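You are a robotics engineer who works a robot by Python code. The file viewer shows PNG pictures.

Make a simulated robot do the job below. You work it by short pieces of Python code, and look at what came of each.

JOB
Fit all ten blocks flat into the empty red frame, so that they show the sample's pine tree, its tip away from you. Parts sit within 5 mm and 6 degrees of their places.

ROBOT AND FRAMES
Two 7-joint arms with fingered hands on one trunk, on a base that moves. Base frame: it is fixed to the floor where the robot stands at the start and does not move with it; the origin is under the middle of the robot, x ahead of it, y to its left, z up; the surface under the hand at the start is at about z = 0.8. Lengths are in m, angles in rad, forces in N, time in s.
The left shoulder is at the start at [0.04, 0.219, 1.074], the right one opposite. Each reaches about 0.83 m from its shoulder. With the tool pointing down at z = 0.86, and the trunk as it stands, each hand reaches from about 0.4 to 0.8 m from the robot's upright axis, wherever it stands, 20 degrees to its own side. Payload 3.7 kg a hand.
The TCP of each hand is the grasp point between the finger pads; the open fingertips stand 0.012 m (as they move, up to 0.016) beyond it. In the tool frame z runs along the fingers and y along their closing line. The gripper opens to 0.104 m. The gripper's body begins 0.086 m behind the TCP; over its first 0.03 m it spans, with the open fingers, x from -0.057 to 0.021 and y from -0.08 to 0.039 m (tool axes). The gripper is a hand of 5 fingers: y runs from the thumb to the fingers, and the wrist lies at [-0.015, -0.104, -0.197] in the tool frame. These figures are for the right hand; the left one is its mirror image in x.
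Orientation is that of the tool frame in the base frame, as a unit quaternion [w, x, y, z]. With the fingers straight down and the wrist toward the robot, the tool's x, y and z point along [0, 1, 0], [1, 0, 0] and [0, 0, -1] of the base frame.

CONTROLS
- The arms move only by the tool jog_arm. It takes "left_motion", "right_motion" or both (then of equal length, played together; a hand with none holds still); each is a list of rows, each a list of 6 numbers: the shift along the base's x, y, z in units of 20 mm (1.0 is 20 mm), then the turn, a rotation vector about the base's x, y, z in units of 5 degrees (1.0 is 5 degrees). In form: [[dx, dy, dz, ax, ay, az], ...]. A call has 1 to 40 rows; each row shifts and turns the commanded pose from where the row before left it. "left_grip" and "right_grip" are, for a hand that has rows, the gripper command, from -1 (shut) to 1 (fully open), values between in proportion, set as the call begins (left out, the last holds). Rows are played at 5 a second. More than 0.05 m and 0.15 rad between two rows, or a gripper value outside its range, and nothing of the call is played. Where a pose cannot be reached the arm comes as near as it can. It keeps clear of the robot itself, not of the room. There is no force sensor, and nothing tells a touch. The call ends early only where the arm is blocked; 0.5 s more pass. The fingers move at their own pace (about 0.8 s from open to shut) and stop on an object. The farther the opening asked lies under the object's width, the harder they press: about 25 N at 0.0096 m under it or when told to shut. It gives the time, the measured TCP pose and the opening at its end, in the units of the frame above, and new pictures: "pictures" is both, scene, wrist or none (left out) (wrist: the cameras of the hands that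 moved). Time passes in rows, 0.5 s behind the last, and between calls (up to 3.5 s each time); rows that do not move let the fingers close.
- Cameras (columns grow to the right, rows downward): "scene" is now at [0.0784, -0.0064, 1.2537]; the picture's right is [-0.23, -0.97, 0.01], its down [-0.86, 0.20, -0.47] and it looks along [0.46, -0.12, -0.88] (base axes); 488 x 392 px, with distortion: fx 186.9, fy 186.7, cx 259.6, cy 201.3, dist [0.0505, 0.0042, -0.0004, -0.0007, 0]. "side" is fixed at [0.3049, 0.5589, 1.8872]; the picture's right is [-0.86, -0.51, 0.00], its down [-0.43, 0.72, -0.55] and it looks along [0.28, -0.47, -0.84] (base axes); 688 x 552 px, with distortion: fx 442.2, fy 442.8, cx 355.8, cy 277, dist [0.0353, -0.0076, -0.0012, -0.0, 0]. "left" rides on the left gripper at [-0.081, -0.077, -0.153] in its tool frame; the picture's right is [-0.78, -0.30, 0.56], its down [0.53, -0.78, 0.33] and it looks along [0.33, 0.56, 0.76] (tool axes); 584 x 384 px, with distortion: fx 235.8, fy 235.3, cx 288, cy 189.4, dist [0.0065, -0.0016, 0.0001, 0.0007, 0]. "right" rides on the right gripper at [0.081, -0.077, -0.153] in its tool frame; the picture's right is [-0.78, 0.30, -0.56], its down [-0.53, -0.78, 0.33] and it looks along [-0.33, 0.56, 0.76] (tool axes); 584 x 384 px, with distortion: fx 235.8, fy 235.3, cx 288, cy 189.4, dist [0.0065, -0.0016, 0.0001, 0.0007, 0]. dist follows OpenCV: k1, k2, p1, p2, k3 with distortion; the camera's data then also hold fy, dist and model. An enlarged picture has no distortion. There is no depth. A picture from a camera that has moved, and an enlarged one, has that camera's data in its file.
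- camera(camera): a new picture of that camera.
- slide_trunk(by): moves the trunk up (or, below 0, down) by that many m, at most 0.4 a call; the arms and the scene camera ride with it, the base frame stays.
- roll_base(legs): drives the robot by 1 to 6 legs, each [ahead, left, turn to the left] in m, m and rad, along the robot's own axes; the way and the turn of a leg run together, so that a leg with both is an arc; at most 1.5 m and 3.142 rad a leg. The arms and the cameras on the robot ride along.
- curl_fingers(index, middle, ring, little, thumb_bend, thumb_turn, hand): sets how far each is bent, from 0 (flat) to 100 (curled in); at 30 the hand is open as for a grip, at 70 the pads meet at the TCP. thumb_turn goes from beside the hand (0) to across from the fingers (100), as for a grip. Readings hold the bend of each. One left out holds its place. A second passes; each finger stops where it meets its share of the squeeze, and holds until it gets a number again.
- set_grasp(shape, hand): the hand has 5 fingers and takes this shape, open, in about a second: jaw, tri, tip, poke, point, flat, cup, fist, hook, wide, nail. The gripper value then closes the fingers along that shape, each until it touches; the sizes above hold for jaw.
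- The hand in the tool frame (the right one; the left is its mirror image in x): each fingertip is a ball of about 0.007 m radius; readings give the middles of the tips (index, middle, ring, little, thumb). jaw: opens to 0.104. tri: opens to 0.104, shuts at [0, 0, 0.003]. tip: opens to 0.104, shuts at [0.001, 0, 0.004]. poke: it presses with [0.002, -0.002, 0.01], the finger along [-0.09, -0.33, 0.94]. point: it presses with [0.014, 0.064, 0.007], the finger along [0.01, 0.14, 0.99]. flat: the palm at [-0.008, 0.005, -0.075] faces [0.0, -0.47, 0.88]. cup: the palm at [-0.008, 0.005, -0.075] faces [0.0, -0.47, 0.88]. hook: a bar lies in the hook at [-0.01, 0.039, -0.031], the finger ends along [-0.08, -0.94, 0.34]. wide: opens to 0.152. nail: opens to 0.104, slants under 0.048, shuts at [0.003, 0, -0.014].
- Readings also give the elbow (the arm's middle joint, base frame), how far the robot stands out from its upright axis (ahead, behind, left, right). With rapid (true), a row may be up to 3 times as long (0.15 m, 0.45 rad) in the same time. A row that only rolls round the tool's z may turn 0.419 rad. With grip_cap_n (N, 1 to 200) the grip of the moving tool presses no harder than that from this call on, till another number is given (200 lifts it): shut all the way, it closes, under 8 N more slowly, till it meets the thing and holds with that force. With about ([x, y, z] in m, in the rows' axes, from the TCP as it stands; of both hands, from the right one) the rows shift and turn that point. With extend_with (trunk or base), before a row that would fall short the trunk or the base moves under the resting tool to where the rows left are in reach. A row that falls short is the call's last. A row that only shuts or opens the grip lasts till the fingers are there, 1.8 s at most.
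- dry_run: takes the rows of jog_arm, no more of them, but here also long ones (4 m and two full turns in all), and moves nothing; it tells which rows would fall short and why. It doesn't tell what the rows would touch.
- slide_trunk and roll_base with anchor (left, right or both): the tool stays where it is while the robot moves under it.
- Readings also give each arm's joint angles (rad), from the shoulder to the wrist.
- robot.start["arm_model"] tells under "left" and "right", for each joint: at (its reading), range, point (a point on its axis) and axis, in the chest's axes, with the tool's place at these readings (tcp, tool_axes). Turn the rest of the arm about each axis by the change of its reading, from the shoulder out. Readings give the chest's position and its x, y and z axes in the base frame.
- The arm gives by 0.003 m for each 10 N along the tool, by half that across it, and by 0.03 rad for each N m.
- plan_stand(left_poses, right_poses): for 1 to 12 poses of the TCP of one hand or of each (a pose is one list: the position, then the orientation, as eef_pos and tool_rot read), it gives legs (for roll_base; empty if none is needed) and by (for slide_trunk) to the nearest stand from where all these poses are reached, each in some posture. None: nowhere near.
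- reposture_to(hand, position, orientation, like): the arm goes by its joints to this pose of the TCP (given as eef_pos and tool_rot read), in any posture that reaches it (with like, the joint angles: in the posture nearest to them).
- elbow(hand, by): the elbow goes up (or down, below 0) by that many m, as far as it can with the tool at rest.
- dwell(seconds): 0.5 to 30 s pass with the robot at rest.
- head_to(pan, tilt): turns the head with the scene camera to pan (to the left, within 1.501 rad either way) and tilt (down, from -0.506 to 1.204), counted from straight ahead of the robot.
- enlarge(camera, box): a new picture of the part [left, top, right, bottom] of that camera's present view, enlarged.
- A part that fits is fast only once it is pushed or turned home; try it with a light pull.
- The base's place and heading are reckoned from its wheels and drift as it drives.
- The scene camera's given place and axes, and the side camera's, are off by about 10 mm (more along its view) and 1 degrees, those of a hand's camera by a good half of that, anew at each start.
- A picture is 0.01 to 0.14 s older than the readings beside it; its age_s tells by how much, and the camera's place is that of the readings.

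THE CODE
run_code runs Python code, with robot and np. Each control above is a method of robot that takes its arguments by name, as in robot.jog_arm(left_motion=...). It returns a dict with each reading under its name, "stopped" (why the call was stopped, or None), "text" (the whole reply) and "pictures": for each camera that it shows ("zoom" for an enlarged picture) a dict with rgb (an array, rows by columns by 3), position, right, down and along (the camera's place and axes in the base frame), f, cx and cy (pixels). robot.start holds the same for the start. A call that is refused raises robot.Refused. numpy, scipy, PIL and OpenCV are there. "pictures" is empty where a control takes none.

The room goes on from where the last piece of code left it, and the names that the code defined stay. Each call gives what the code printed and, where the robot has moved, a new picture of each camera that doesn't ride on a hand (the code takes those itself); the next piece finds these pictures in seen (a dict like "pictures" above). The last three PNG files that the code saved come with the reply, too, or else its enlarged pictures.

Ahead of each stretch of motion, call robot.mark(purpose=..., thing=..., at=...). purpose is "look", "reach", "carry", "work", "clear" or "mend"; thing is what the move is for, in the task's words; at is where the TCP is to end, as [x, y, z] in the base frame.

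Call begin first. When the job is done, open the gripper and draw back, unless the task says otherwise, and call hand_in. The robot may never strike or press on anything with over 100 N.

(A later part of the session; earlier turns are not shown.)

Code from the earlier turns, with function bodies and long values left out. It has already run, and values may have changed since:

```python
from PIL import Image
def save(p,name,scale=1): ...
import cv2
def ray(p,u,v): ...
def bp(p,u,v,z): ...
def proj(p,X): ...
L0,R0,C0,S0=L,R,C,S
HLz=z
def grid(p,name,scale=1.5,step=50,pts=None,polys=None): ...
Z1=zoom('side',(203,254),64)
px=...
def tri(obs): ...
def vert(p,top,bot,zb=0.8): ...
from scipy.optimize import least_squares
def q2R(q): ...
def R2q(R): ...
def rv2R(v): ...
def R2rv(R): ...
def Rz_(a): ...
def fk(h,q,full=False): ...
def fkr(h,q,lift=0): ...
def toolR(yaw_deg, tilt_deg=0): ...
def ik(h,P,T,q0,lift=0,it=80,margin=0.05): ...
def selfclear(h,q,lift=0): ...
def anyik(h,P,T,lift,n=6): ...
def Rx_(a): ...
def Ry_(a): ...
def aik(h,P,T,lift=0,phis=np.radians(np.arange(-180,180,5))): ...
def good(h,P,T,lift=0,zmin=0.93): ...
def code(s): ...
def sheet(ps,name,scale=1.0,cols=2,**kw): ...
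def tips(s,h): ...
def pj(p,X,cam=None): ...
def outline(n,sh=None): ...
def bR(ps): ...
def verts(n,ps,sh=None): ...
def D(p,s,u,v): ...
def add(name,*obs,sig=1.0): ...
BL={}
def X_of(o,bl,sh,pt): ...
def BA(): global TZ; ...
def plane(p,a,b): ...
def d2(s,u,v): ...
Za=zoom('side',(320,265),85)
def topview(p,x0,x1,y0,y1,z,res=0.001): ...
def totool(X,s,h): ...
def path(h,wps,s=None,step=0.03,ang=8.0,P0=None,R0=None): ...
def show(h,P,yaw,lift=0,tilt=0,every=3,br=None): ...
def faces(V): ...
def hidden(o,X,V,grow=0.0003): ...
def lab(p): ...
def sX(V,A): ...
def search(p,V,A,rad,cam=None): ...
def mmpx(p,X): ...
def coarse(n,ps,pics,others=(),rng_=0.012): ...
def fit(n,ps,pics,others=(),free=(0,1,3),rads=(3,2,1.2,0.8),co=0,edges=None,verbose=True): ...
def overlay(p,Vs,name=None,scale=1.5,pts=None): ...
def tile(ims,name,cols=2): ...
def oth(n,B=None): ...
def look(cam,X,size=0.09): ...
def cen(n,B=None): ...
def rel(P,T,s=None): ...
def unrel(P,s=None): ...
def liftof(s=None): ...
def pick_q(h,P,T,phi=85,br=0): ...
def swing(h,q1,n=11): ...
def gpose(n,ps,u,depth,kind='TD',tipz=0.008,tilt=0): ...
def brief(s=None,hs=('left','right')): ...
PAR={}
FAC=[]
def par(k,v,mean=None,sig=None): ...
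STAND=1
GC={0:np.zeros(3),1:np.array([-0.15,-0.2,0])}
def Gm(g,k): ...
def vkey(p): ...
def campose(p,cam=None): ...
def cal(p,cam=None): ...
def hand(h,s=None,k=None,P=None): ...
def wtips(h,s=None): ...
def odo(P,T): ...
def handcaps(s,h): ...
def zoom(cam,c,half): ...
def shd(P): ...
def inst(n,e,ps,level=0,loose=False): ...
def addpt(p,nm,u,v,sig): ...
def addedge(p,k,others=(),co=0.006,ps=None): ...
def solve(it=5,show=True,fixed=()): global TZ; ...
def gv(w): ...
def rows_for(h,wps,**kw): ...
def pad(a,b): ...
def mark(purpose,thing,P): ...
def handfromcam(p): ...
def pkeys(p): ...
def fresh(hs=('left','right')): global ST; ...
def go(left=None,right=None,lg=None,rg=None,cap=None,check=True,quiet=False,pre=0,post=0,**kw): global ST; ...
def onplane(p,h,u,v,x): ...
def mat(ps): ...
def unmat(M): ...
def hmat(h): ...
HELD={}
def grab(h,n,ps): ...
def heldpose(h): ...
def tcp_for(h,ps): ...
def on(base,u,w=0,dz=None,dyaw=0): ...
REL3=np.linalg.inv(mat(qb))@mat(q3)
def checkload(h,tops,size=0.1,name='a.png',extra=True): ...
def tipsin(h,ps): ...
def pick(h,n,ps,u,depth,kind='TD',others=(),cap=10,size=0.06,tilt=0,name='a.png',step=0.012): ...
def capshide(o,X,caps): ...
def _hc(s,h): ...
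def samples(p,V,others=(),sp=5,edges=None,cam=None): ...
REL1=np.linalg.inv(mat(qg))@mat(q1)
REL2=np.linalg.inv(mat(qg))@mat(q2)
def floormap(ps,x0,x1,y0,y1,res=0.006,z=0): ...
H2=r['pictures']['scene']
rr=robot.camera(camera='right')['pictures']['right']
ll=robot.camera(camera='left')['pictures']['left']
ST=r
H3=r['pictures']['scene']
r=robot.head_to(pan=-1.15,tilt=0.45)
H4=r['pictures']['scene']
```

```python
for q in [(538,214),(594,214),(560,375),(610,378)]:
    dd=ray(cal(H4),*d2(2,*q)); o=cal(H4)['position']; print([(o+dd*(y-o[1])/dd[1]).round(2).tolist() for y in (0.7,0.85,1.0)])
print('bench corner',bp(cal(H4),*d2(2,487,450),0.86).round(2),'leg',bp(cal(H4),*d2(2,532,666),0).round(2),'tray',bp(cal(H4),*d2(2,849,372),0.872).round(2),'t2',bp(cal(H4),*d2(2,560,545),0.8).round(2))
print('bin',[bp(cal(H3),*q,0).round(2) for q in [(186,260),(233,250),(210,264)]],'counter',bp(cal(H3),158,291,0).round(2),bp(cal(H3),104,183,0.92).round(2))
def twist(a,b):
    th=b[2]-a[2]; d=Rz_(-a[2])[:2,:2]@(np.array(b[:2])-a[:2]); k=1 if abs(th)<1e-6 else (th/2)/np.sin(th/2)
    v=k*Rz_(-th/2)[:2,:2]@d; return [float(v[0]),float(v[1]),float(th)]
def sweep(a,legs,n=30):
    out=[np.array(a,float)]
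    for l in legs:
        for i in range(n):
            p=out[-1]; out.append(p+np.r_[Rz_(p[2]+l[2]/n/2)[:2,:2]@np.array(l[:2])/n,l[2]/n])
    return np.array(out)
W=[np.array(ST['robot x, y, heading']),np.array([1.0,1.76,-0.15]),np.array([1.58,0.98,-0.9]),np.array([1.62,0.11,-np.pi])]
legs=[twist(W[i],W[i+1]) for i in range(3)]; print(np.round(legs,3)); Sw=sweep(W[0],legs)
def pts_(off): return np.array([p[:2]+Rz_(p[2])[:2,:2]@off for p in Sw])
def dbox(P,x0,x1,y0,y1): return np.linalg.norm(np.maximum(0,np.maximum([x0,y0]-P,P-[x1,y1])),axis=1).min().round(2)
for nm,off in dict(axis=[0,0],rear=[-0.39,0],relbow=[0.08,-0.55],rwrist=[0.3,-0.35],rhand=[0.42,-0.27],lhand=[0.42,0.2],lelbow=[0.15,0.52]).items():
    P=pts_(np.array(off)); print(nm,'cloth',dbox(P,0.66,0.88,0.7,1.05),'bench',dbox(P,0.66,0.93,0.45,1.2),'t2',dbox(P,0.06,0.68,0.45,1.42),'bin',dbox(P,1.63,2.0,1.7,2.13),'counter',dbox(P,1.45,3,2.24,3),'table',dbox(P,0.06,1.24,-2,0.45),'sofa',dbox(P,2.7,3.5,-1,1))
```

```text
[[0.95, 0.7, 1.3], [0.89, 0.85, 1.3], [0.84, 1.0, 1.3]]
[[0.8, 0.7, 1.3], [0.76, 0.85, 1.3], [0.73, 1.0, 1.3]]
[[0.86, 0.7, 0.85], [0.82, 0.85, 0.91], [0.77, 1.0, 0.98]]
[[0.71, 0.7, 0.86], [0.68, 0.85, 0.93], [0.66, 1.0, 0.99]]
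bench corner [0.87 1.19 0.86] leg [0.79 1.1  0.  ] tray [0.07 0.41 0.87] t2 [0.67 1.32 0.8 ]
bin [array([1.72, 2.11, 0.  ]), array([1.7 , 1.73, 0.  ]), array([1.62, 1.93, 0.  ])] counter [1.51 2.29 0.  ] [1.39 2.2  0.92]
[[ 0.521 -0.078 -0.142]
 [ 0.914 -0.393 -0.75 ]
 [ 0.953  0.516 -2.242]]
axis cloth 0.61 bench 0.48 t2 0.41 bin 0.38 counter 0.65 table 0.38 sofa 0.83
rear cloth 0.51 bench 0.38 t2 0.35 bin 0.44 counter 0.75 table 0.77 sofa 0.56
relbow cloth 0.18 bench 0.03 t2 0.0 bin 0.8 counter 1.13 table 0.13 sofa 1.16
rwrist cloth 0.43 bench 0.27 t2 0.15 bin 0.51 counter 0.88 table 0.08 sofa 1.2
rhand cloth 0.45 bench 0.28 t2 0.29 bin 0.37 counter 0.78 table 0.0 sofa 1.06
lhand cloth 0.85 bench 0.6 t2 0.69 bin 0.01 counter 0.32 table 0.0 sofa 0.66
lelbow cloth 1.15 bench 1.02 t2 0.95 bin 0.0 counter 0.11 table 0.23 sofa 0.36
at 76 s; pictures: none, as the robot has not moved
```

```python
W=[np.array(ST['robot x, y, heading']),np.array([1.0,1.72,-0.10]),np.array([1.53,1.0,-0.72]),np.array([1.62,0.10,-np.pi])]
legs=[twist(W[i],W[i+1]) for i in range(3)]; print(np.round(legs,3)); Sw=sweep(W[0],legs)
for nm,off in dict(axis=[0,0],rear=[-0.39,0],relbow=[0.08,-0.55],lelbow=[0.15,0.52]).items():
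    P=pts_(np.array(off)); print(nm,'cloth',dbox(P,0.66,0.89,0.7,1.02),'bench',dbox(P,0.66,0.93,0.45,1.2),'t2',dbox(P,0.06,0.68,0.45,1.36),'bin',dbox(P,1.66,2.0,1.7,2.13),'counter',dbox(P,1.39,3,2.2,3),'table',dbox(P,0.06,1.24,-2,0.45),'sofa',dbox(P,2.7,3.5,-1,1))
assert dbox(pts_(np.array([0.08,-0.55])),0.66,0.89,0.7,1.02)>0.14
robot.mark(purpose='carry',thing='the five stacked blocks, round the table to the red frame',at=[1.19,0.10,0.93])
robot.head_to(pan=0.0,tilt=0.9)
r=robot.roll_base(legs=legs); ST=r; STAND=2; GC[2]=np.array([1.6,0.1,0]); par(('G',2),np.zeros(6),sig=[.05,.05,.001,.002,.002,.05]); ST['G']=2; fresh(); brief(); print(r['stands out'],r['chest axes'])
H5=r['pictures']['scene']; H5['cam']='scene'; H5['G']=2; grid(H5,'b.png',2)
q=checkload('left',{'n1':REL1,'n2':REL2},size=0.085,name='/tmp/c.png',extra=False)
q=checkload('right',{'n3':REL3},name='/tmp/d.png',extra=False)
tile([np.array(Image.open(f))[:,:701] for f in ('/tmp/c.png','/tmp/d.png')],'a.png')
```

```text
[[ 0.521 -0.131 -0.092]
 [ 0.786 -0.456 -0.62 ]
 [ 1.049  0.519 -2.422]]
axis cloth 0.57 bench 0.43 t2 0.44 bin 0.45 counter 0.62 table 0.38 sofa 0.81
rear cloth 0.42 bench 0.28 t2 0.33 bin 0.45 counter 0.77 table 0.77 sofa 0.55
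relbow cloth 0.18 bench 0.0 t2 0.0 bin 0.83 counter 1.1 table 0.08 sofa 1.16
lelbow cloth 1.1 bench 0.96 t2 0.99 bin 0.0 counter 0.09 table 0.23 sofa 0.34
left [ 1.295  -0.1689  0.9368] yaw 139.1 z [ 0.004  0.004 -1.   ] w 0.0407 q [ 1.92  1.25 -1.73  2.26  1.61 -1.    0.26] el [ 1.56 -0.47  1.11]
   tips [[-8.8, 27.2, 4.0], [9.7, 28.0, 4.5], [-1.2, -30.7, 2.6]] [54.0, 54.0, 100.0, 100.0, 55.0, 100.0]
right [1.2657 0.2971 0.9272] yaw -135.4 z [ 0.005  0.001 -1.   ] w 0.0422 q [ 1.56  1.48 -1.37  2.22  1.65 -1.08  0.06] el [1.54 0.58 1.08]
   tips [[9.1, 28.3, 3.7], [-9.3, 28.3, 4.7], [0.0, -31.1, 2.6]] [54.0, 54.0, 100.0, 100.0, 55.0, 100.0]
t 90.7 stopped None base [1.6652, 0.0583, -3.066] chest [1.6662, 0.0557, 1.0755]
[0.45, 0.392, 0.581, 0.601] [[-0.9971, -0.0761, -0.0016], [0.0761, -0.9971, 0.0001], [-0.0016, 0.0, 1.0]]
gB [ 1.2968 -0.1708  0.9261] [139.3  -2.2  -1.9]  left n66/67 med0.07
  in-hand change [ 1.1 -1.6  2.2] [ 0.3 -2.2 -2. ]
   n1 on it [ 3.  -0.3 17.6]
   n2 on it [-8.3  3.1 14.2]
bar [1.2656 0.2988 0.9145] [-135.3   -2.1    1. ]  right n82/83 med0.09
  in-hand change [-0.2  1.3 -0.5] [ 0.5 -2.   1. ]
   n3 on it [-37.9   0.   17.2]
at 91 s; pictures: scene, side, c.png, d.png, a.png
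```

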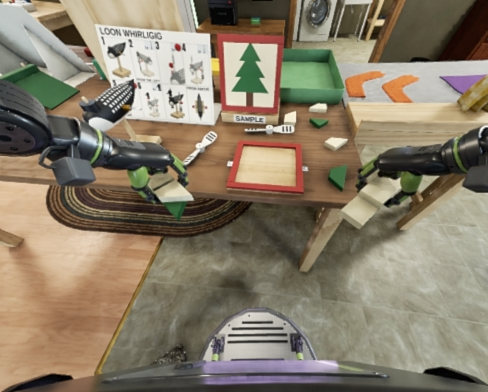

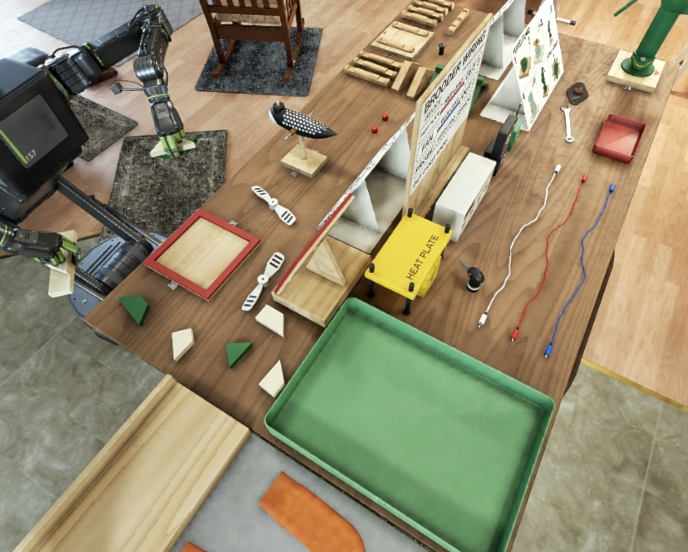

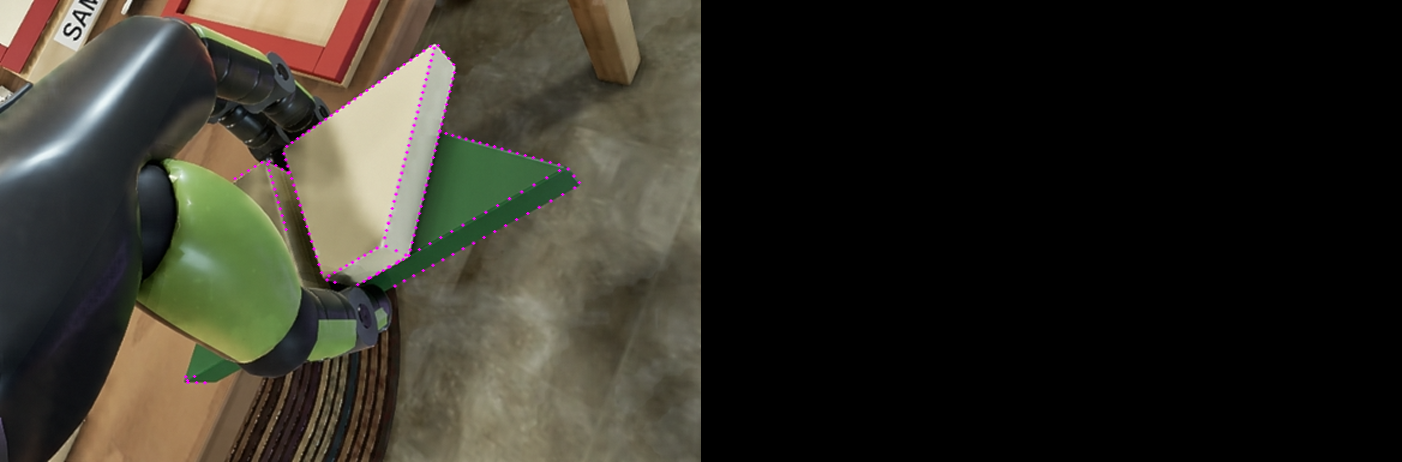

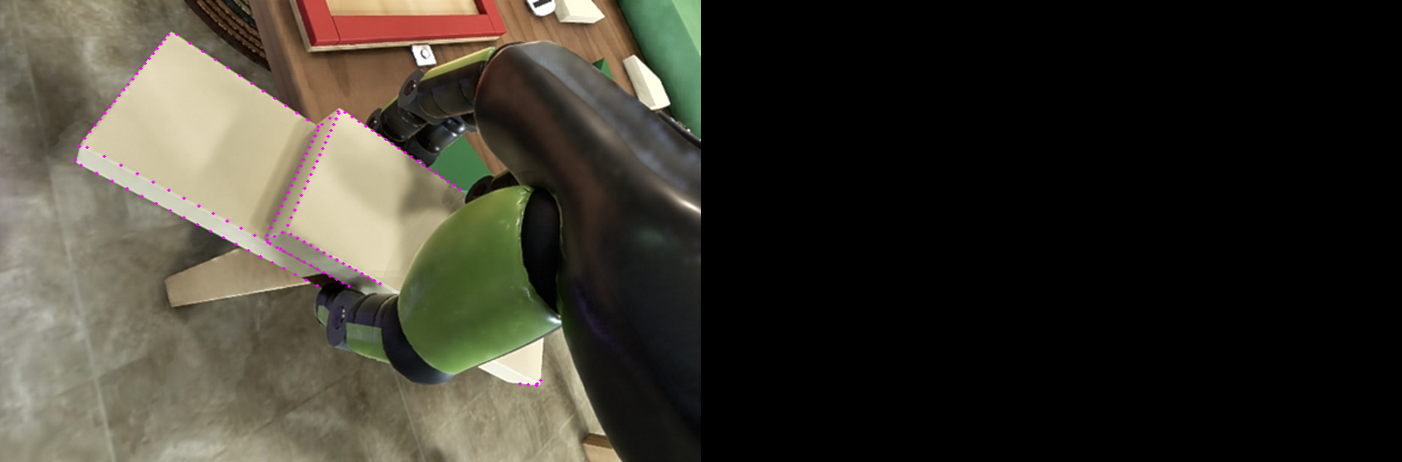

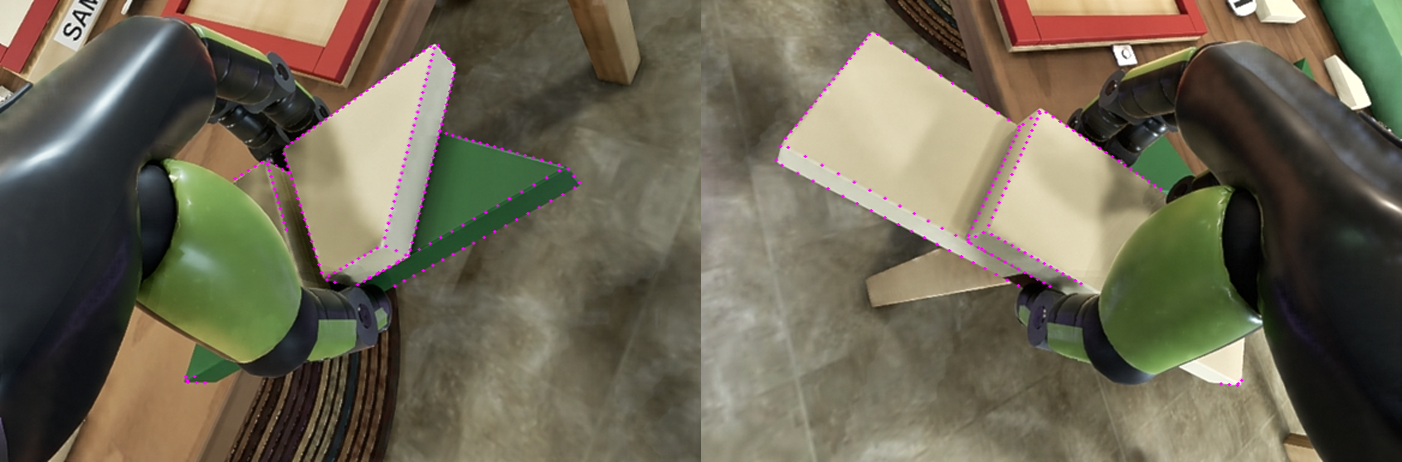

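```python
Fa=zoom('scene',(250,80),62); Fb=zoom('scene',(267,165),50); Fc=zoom('scene',(322,140),55)
grid(Fa,'a.png',2); grid(Fb,'b.png',2); grid(Fc,'c.png',2)
```

```text
at 91 s; pictures: a.png, b.png, c.png
```

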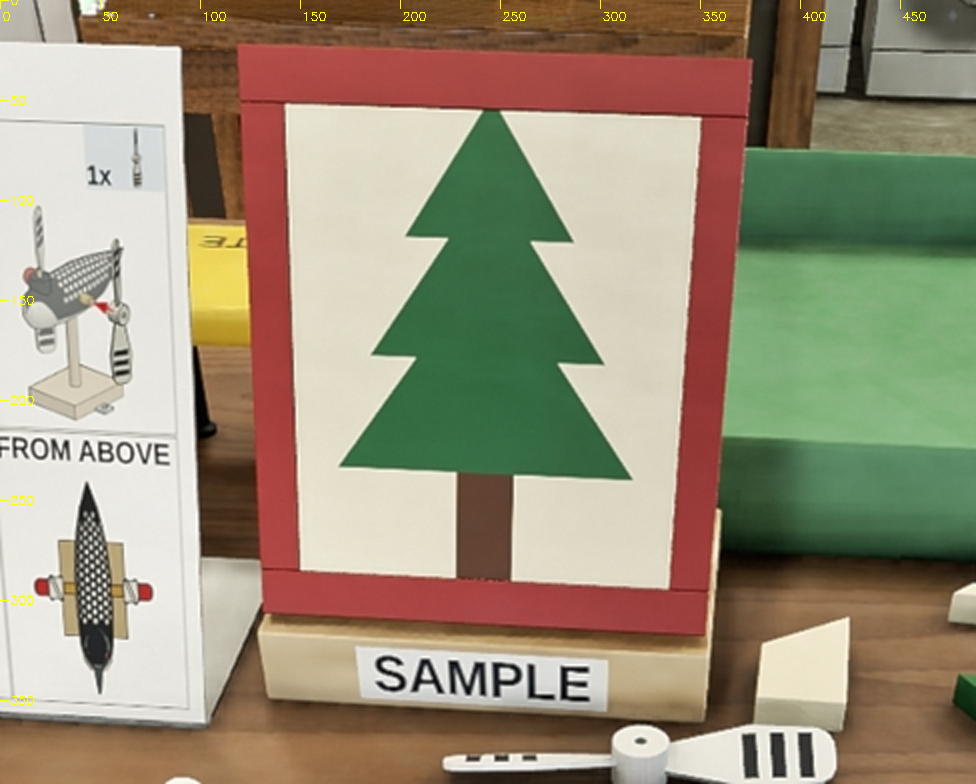

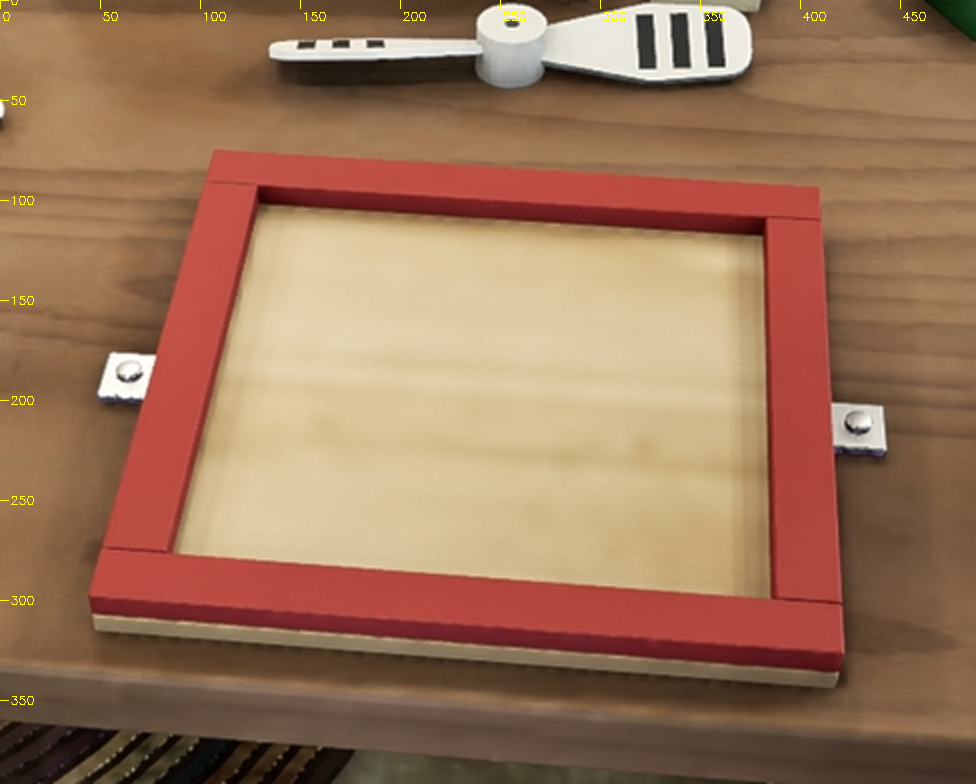

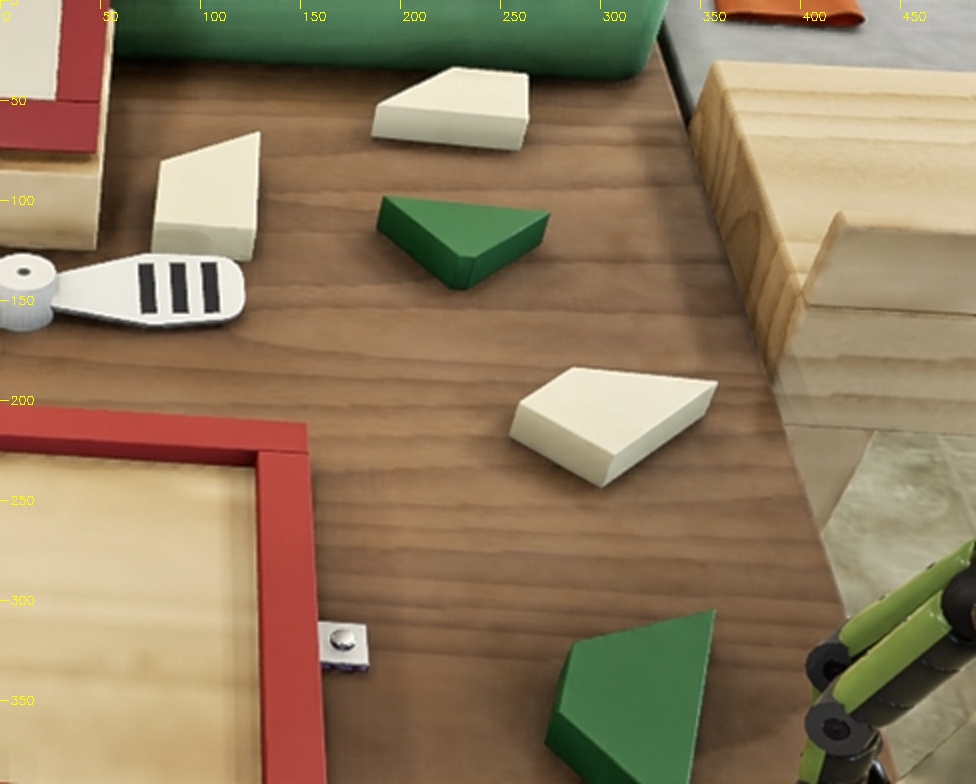

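```python
par('fr',[1.104,0.105,np.pi,0.202,0.202,0.022,0.008,0.010],sig=[.02,.02,.05,.01,.01,.005,.005,.005])
def frM(P=None):
    P=P or PAR; f=P['fr']; M=np.eye(4); M[:3,:3]=Rz_(f[2]-np.pi/2); M[:3,3]=[f[0],f[1],P['tz'][0]+f[6]]; return M
def frverts(P=None):
    P=P or PAR; f=P['fr']; sq=np.array([(-1,-1),(1,-1),(1,1),(-1,1)]); i=sq*f[3:5]/2; o=sq*(f[3:5]/2+f[5]); c=lambda a,z:np.c_[a,np.full(4,z)]
    V=np.vstack([c(i,f[7]),c(i,0),c(o,f[7]),c(o,0),c(o,-f[6])]); M=frM(P); return V@M[:3,:3].T+M[:3,3]
def frsamples(p,V,others=(),sp=8,inner_only=False):
    o,_=campose(p); E=[]; cen_=V[:4].mean(0)
    for i in range(4):
        j=(i+1)%4; n=(V[i]+V[j])/2-cen_; n[2]=0; n/=np.linalg.norm(n); dist=np.linalg.norm(o-V[i])
        vi=-(o-V[i])@n/dist; vo=(o-V[8+i])@n/dist
        if not 0<vi<0.12: E.append((i,j))
        if vi>0.2: E.append((4+i,4+j))
        if not 0<vo<0.12: E.append((8+i,8+j))
        if vo>0.2 and not inner_only: E+=[(12+i,12+j),(16+i,16+j)]
    A=np.array([(i,j,t) for i,j in E for t in np.linspace(0.06,0.94,50)]); X=sX(V,A); ok=np.ones(len(A),bool)
    for W in others: ok&=~hidden(o,X,W,grow=0.0012)
    if 'st' in p:
        for h in ('left','right'): ok&=~capshide(o,X,handcaps(p['st'],h)[:(-3 if p['cam']==h else None)])
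    cam_=campose(p); ok&=((X-o)@cam_[1][:,2])>0.02
    q=pj(p,X);H_,W_=p['rgb'].shape[:2]; ok&=(q[:,0]>6)&(q[:,0]<W_-7)&(q[:,1]>6)&(q[:,1]<H_-7)
    return A[ok]
def addfrpt(p,i,u,v,sig=2.0): FAC.append((pkeys(p)+['fr','tz'],lambda P:(pj(p,frverts(P)[i],P)[0]-[u,v])/sig,(p['cam'],'fr',i)))
nF=len(FAC)
for i,q in zip((1,0,3,2),px['frame_in'][1]): addfrpt(Z1,i,*q)
for i,q in zip((9,8,11,10),px['frame_out'][1]): addfrpt(Z1,i,*q)
for i,q in {0:(171,552),1:(773,598),2:(766,218),3:(258,185),7:(260,203),6:(763,236),8:(89,595),9:(843,653),10:(819,187),11:(213,150),12:(91,613),13:(841,671),16:(94,631),17:(837,688)}.items(): addfrpt(Fb,i,*d2(2,*q))
for n,i,q in [('c2',3,(260,131)),('c2',0,(160,161)),('c3',2,(376,105)),('c3',3,(528,114)),('gT',0,(550,213)),('gT',1,(384,196)),('c1',3,(718,382)),('c1',2,(610,456)),('gM',1,(715,610)),('gM',2,(573,642))]: addpt(Fc,(n,i),*d2(2,*q),2.0)
solve(it=10); print(PAR['fr'].round(4),np.degrees(PAR['fr'][2]))
def addfr(p,others=(),rad=1.2):
    V=frverts(); A=frsamples(p,V,others); kk=mmpx(p,V[:4].mean(0))
    if len(A)<10: return
    t,nn,w=search(p,V,A,max(2.5,rad/kk)); g=w>0.4; A,t,nn,w=A[g],t[g],nn[g],w[g]
    key=A[:,0]*32+A[:,1]; e=((pj(p,sX(V,A))-t)*nn).sum(1)*kk; g=np.ones(len(A),bool)
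    for k in set(key):
        m=key==k
        if m.sum()<6: g[m]=False; continue
        co=np.polyfit(A[m,2],e[m],1); rr=e[m]-np.polyval(co,A[m,2]); g[m]=np.abs(rr-np.median(rr))<0.35
    A,t,nn,w,key=A[g],t[g],nn[g],w[g],key[g]; cnt=np.array([(key==x).sum() for x in key]); W=w*np.sqrt(np.minimum(1,3/cnt))/np.hypot(0.2/kk,0.4)
    FAC.append((pkeys(p)+['fr','tz'],lambda P:((pj(p,sX(frverts(P),A),P)-t)*nn).sum(1)*W,(p['cam'],'fr')))
Z1b=zoom('side',(203,254),64)
addfr(Z1b); addfr(Fb)
for n in ('gM','c1','gT','c2','c3'): addedge(look('scene',cen(n),0.07),('b',n,0),co=0.003)
solve(); print(PAR['fr'].round(4),np.degrees(PAR['fr'][2]))
for n in ('gM','c1','gT','c2','c3'): BL[n]=PAR[('b',n,0)].copy(); print(n,BL[n][:3].round(4),np.degrees(BL[n][3]).round(1))
def ovfr(p,Vs=(),scale=1.3,pts=None):
    im=overlay(p,list(Vs),scale=scale,pts=pts); V=frverts(); A=frsamples(p,V,Vs)
    if len(A):
        for q in (pj(p,sX(V,A))+.5)*scale-.5: cv2.circle(im,(int(round(q[0]*16)),int(round(q[1]*16))),14,(0,255,255),-1,cv2.LINE_AA,4)
    return im
tile([ovfr(Z1b,scale=1.1),ovfr(Fb,scale=1.5)],'a.png')
x,y,th=ST['robot x, y, heading']; Rg,tg=Gm(PAR[('G',2)],2); print('base in world',(Rg@[x,y,0]+tg).round(3),np.degrees(th+PAR[('G',2)][5]))
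```

```text
mean cost 0.30 worst [(np.float64(2.4), ('side', 'fr', 10)), (np.float64(2.2), ('left', ('b', 'n1', 0))), (np.float64(2.0), ('left', '@L.index')), (np.float64(1.7), ('right', ('b', 'n2', 0))), (np.float64(1.3), ('side', ('b', 'gB', 0)))]
TZ 0.8016 +- [0.0007] {'H': 49.2, 'T': 17.0, 'L': 199.3, 'b1': 154.0, 't1': 71.8, 'b2': 117.9, 't2': 39.0, 'b3': 81.9, 't3': 7.2, 'l1': 63.0, 's1': 21.4, 'l2': 78.5, 's2': 39.0, 'l3': 94.7, 's3': 57.6}
('cam', 'side') [ 3.5 -1.8  1.6] [ 0.12 -0.13  0.12] +- [1.6 1.5 1.7]
('cam', 'scene') [5.6 1.4 6.3] [-1.02  0.29  0.29] +- [0.7 0.8 0.9]
('cam', 'left') [-5.8  3.6 -7.6] [ 0.48 -0.3  -0.2 ] +- [0.7 0.8 0.7]
('cam', 'right') [ 2.5 -3.1  6.4] [ 0.4  -0.47  0.45] +- [0.7 0.7 0.7]
('G', 1) [ 1.1 -1.3  0.3] [-0.01 -0.01  0.09] +- [1.  1.2 0.4]
('G', 2) [51.3 77.9  0.3] [-0.    0.    1.81] +- [3.4 3.2 0.9]
[1.1039 0.1056 3.1423 0.2007 0.1997 0.0217 0.008  0.0085] 180.0420175284763
mean cost 0.36 worst [(np.float64(4.6), ('side', 'fr', 10)), (np.float64(3.8), ('side', 'fr')), (np.float64(2.2), ('left', ('b', 'n1', 0))), (np.float64(2.0), ('side', 'fr', 9)), (np.float64(2.0), ('left', '@L.index'))]
TZ 0.8016 +- [0.0007] {'H': 49.2, 'T': 17.0, 'L': 199.3, 'b1': 154.0, 't1': 71.8, 'b2': 117.7, 't2': 38.9, 'b3': 81.8, 't3': 7.3, 'l1': 63.0, 's1': 21.4, 'l2': 78.6, 's2': 39.3, 'l3': 94.7, 's3': 57.6}
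('cam', 'side') [ 2.9 -1.7  1.8] [ 0.12 -0.1   0.11] +- [1.4 1.2 1.6]
('cam', 'scene') [5.7 1.4 6.3] [-1.02  0.28  0.29] +- [0.7 0.7 0.8]
('cam', 'left') [-5.8  3.6 -7.6] [ 0.47 -0.3  -0.19] +- [0.7 0.8 0.7]
('cam', 'right') [ 2.6 -3.1  6.4] [ 0.4  -0.48  0.45] +- [0.7 0.7 0.7]
('G', 1) [ 1.  -1.3  0.3] [-0.01 -0.01  0.08] +- [1.  1.2 0.4]
('G', 2) [51.4 78.3 -0.1] [-0.    0.01  1.83] +- [2.9 2.8 0.8]
[1.1045 0.1057 3.142  0.2007 0.2005 0.0214 0.0078 0.0092] 180.02284658137816
gM [1.1362 0.3421 0.8016] 254.7
c1 [0.9758 0.3375 0.8016] 47.4
gT [0.8208 0.3094 0.8015] -4.6
c2 [0.8297 0.1828 0.8016] 88.0
c3 [0.6841 0.3534 0.8016] -5.3
base in world [ 1.718  0.139 -0.   ] -173.8405899451738
at 91 s; pictures: a.png
```

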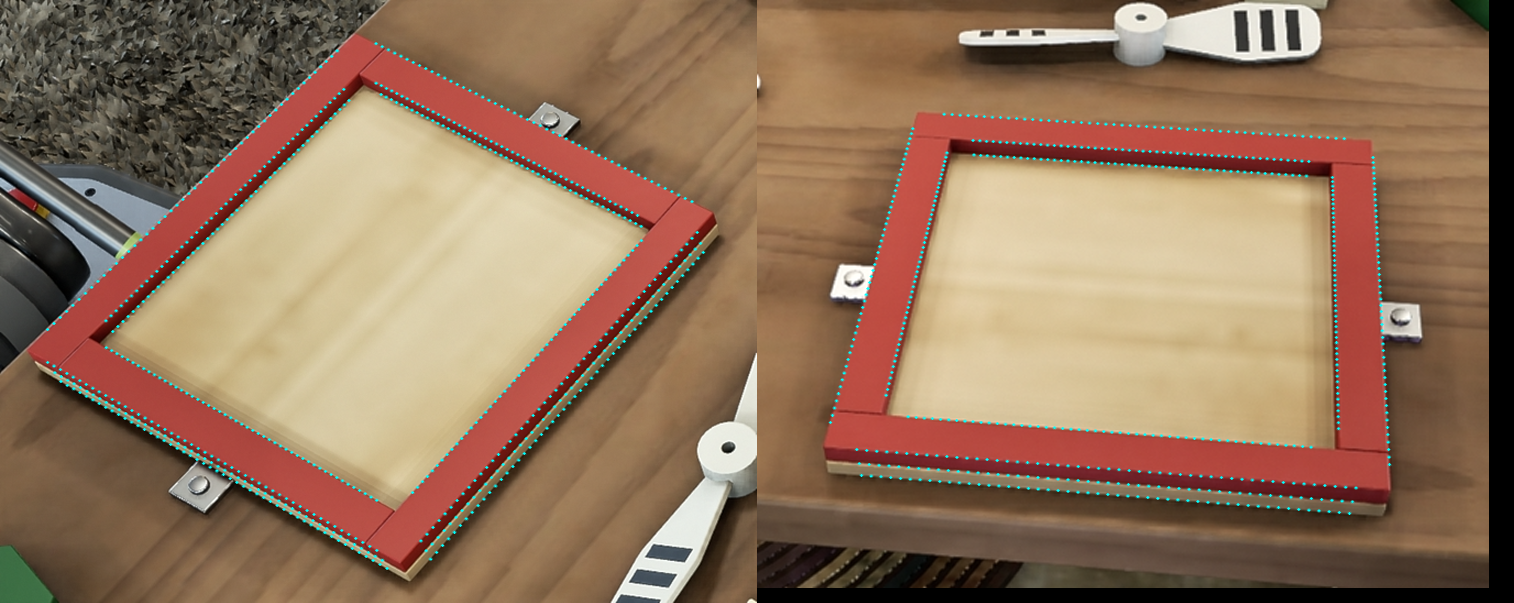

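```python
def basew():
    x,y,th=ST['robot x, y, heading']; Rg,tg=Gm(PAR[('G',STAND)],STAND); p=Rg@[x,y,0]+tg; return np.array([p[0],p[1],th+PAR[('G',STAND)][5]])
def newstand(r):
    global STAND,ST
    g=PAR[('G',STAND)].copy(); Rg,tg=Gm(g,STAND); STAND+=1; GC[STAND]=np.r_[r['robot x, y, heading'][:2],0]; g[:3]=Rg@GC[STAND]+tg-GC[STAND]
    par(('G',STAND),g,sig=[.006,.006,.001,.002,.002,.01]); ST=r; ST['G']=STAND; fresh()
# the sample board and the loon, for clearance
Fa['G']=2
tl=tri([(cal(Fa),*d2(2,238,44)),(cal(Za),*d2(1.3,597,-10))]) if False else None
X1,e1=tri([(cal(Fa),*d2(2,753,59)),(cal(Za),*d2(1.3,305,333))]); X2,e2=tri([(cal(Fa),*d2(2,706,634)),(cal(Za),*d2(1.3,203,494))]); X3,e3=tri([(cal(Fa),*d2(2,705,722)),(cal(Za),*d2(1.3,201,535))])
print('board top',X1.round(3),e1.round(4),'bottom',X2.round(3),e2.round(4),'base foot',X3.round(3),e3.round(4))
print('loon',tri([(cal(H5),133,83),(cal(S0),337,136)])[0].round(2),tri([(cal(H5),97,117),(cal(S0),277,106)])[0].round(2))
b0=basew(); leg=twist(b0,np.array([1.55,0.105,-np.pi])); print(b0,leg)
mark('carry','long bar block with the large cream block',[1.16,0.105,0.83])
r=robot.roll_base(legs=[leg]); newstand(r); brief()
Fd=look('scene',frM()[:3,3],0.14); Fe=look('right',frM()[:3,3]+[-0.05,0.05,0],0.12); Ff=look('left',frM()[:3,3],0.14)
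tile([ovfr(p,scale=1.2) for p in (Fd,Fe,Ff)],'a.png')
```

```text
board top [0.723 0.129 1.069] [0.0008 0.0008] bottom [0.822 0.128 0.849] [0.0003 0.0003] base foot [0.83  0.131 0.803] [0.0007 0.0007]
loon [ 0.93 -0.38  0.97] [ 1.15 -0.37  0.98]
[ 1.71788511  0.13868818 -3.03409067] [0.16953417401507642, 0.02463173789937796, -0.10750198543716172]
left [ 1.1051 -0.1558  0.9387] yaw 133.1 z [ 0.006  0.    -1.   ] w 0.0408 q [ 1.92  1.25 -1.73  2.26  1.61 -1.    0.26] el [ 1.33 -0.48  1.11]
   tips [[-8.8, 27.2, 4.0], [9.7, 28.0, 4.5], [-0.2, -30.7, 2.6]] [54.0, 54.0, 100.0, 100.0, 55.0, 100.0]
right [1.1248 0.3109 0.9273] yaw -141.5 z [ 0.005  0.003 -1.   ] w 0.0423 q [ 1.55  1.48 -1.37  2.22  1.65 -1.08  0.06] el [1.43 0.56 1.08]
   tips [[9.1, 28.3, 3.7], [-9.3, 28.3, 4.7], [0.0, -31.1, 2.6]] [54.0, 54.0, 100.0, 100.0, 55.0, 100.0]
t 92.7 stopped None base [1.5012, 0.0248, 3.109] chest [1.4999, 0.0262, 1.075]
at 93 s; pictures: scene, side, a.png
```

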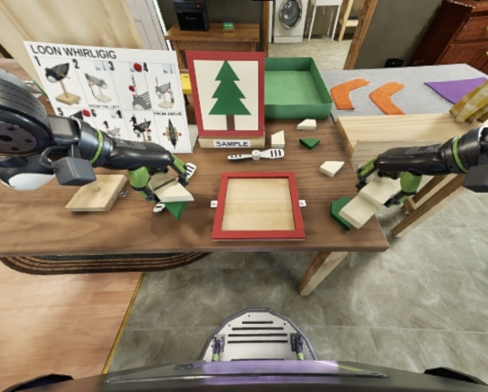

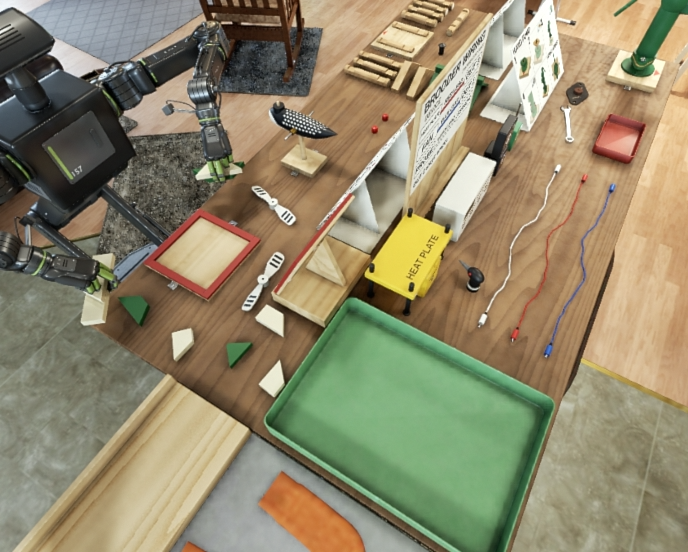

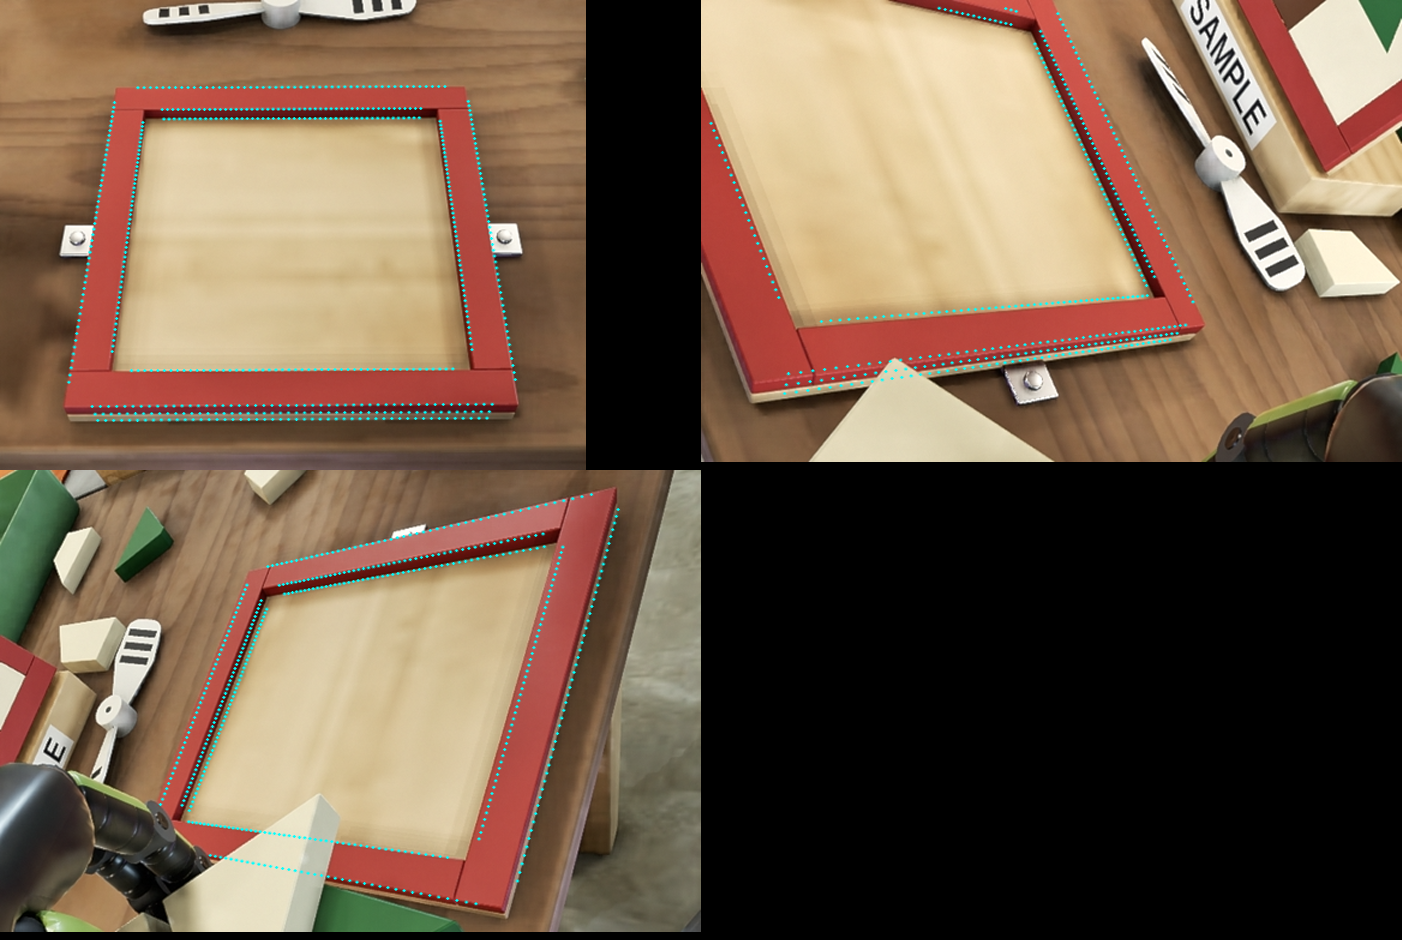

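```python
FAC[:]=[f for f in FAC if not (isinstance(f[2],tuple) and f[2][1]=='fr')]
_frs=frsamples
def frsamples(p,V,others=(),sp=8,inner_only=True): return _frs(p,V,others,sp,True)
def held_vs():
    Vs=[]
    for h in HELD:
        ps=heldpose(h); Vs.append(verts(HELD[h][0],ps))
        for k,M in TOPS.get(h,{}).items(): Vs.append(verts(k,unmat(mat(ps)@M)))
    return Vs
TOPS={'left':{'n1':REL1,'n2':REL2},'right':{'n3':REL3}}
def register(pics,others=(),static={},rads=(5,3,1.5,0.8),verbose=True):
    """move the view (one camera, one moment) until the frame's edges and the given resting blocks fit"""
    if isinstance(pics,dict): pics=[pics]
    k=pkeys(pics[0])[-1]; sg=np.array([1e-3]*3+[4e-3]*3); V=frverts(); SV={n:verts(n,ps) for n,ps in static.items()}
    for rad in rads:
        M=[]
        for p in pics:
            A=frsamples(p,V,list(others)+list(SV.values())); sets=[(V,A)]+[(W,samples(p,W,list(others)+[U for m,U in SV.items() if m!=n])) for n,W in SV.items()]
            for W,A in sets:
                if len(A)>5:
                    X=sX(W,A); kk=np.linalg.norm(X-campose(p)[0],axis=1)/p['f']*1000; M.append((p,X,*search(p,W,A,max(2.5,rad/np.median(kk))),kk))
        def f(x):
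            PAR[k]=x.copy(); return np.concatenate([((pj(p,X)-t)*nn).sum(1)*kk*w for p,X,t,nn,w,kk in M]+[0.5*x/sg])
        s=least_squares(f,PAR[k].copy(),loss='cauchy',f_scale=max(0.3,rad*0.3),x_scale=sg); PAR[k]=s.x.copy()
    if verbose: print('reg',pics[0]['cam'],(s.x[:3]*1000).round(1),np.degrees(s.x[3:]).round(2),'n',len(s.fun)-6,'med %.2f'%np.median(np.abs(s.fun[:-6])))
Vs=held_vs()
for p in (Fd,Fe,Ff): register(p,Vs); addfr(p,Vs,rad=0.9)
for p in (Z1b,Fb,Z1): addfr(p,rad=1.0)
for n in ('c1','gT','c2','c3'): addedge(look('scene',cen(n),0.07),('b',n,0),co=0.004)
for n in ('c2',): addedge(Fe,('b',n,0),Vs,co=0.003)
solve(); print(PAR['fr'].round(4),np.degrees(PAR['fr'][2]))
tile([ovfr(p,Vs,scale=1.2) for p in (Fd,Fe,Ff)]+[ovfr(Z1b,scale=0.85)],'a.png'); print(basew())
```

```text
reg scene [-0.1 -0.5  0.8] [-0.02  0.05 -0.03] n 450 med 0.08
reg right [-2.  -0.4 -0.5] [ 0.19 -0.03  0.12] n 297 med 0.11
reg left [1.2 4.4 7.2] [ 0.87  0.37 -0.13] n 435 med 0.15
mean cost 0.33 worst [(np.float64(2.2), ('left', '@L.index')), (np.float64(1.9), ('left', ('b', 'n1', 0))), (np.float64(1.8), ('left', 'fr')), (np.float64(1.8), ('right', ('b', 'n2', 0))), (np.float64(1.5), ('left', '@L.middle'))]
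TZ 0.8018 +- [0.0007] {'H': 49.2, 'T': 17.1, 'L': 199.2, 'b1': 154.0, 't1': 71.8, 'b2': 117.7, 't2': 38.9, 'b3': 81.9, 't3': 7.4, 'l1': 63.0, 's1': 21.4, 'l2': 78.6, 's2': 39.4, 'l3': 94.7, 's3': 57.6}
('cam', 'side') [ 4.2 -1.4  1.3] [ 0.15 -0.16  0.11] +- [1.3 1.1 1.6]
('cam', 'scene') [6.2 1.3 6.2] [-1.    0.25  0.25] +- [0.7 0.7 0.8]
('cam', 'left') [-6.6  4.2 -6.8] [ 0.61 -0.09 -0.32] +- [0.6 0.7 0.7]
('cam', 'right') [ 2.3 -3.   5.9] [ 0.48 -0.47  0.45] +- [0.6 0.7 0.7]
('G', 1) [ 1.4 -1.   0.5] [ 0.   -0.03  0.1 ] +- [1.  1.1 0.4]
('G', 2) [51.9 78.1  0. ] [-0.    0.01  1.8 ] +- [2.8 2.7 0.7]
('G', 3) [55.1 75.3 -0.8] [ 0.09 -0.06  1.6 ] +- [2.  2.1 0.7]
[1.1049 0.1058 3.1425 0.2007 0.2006 0.0213 0.0082 0.009 ] 180.05309123301933
[1.55625962 0.1000696  3.13698141]
at 93 s; pictures: a.png
```

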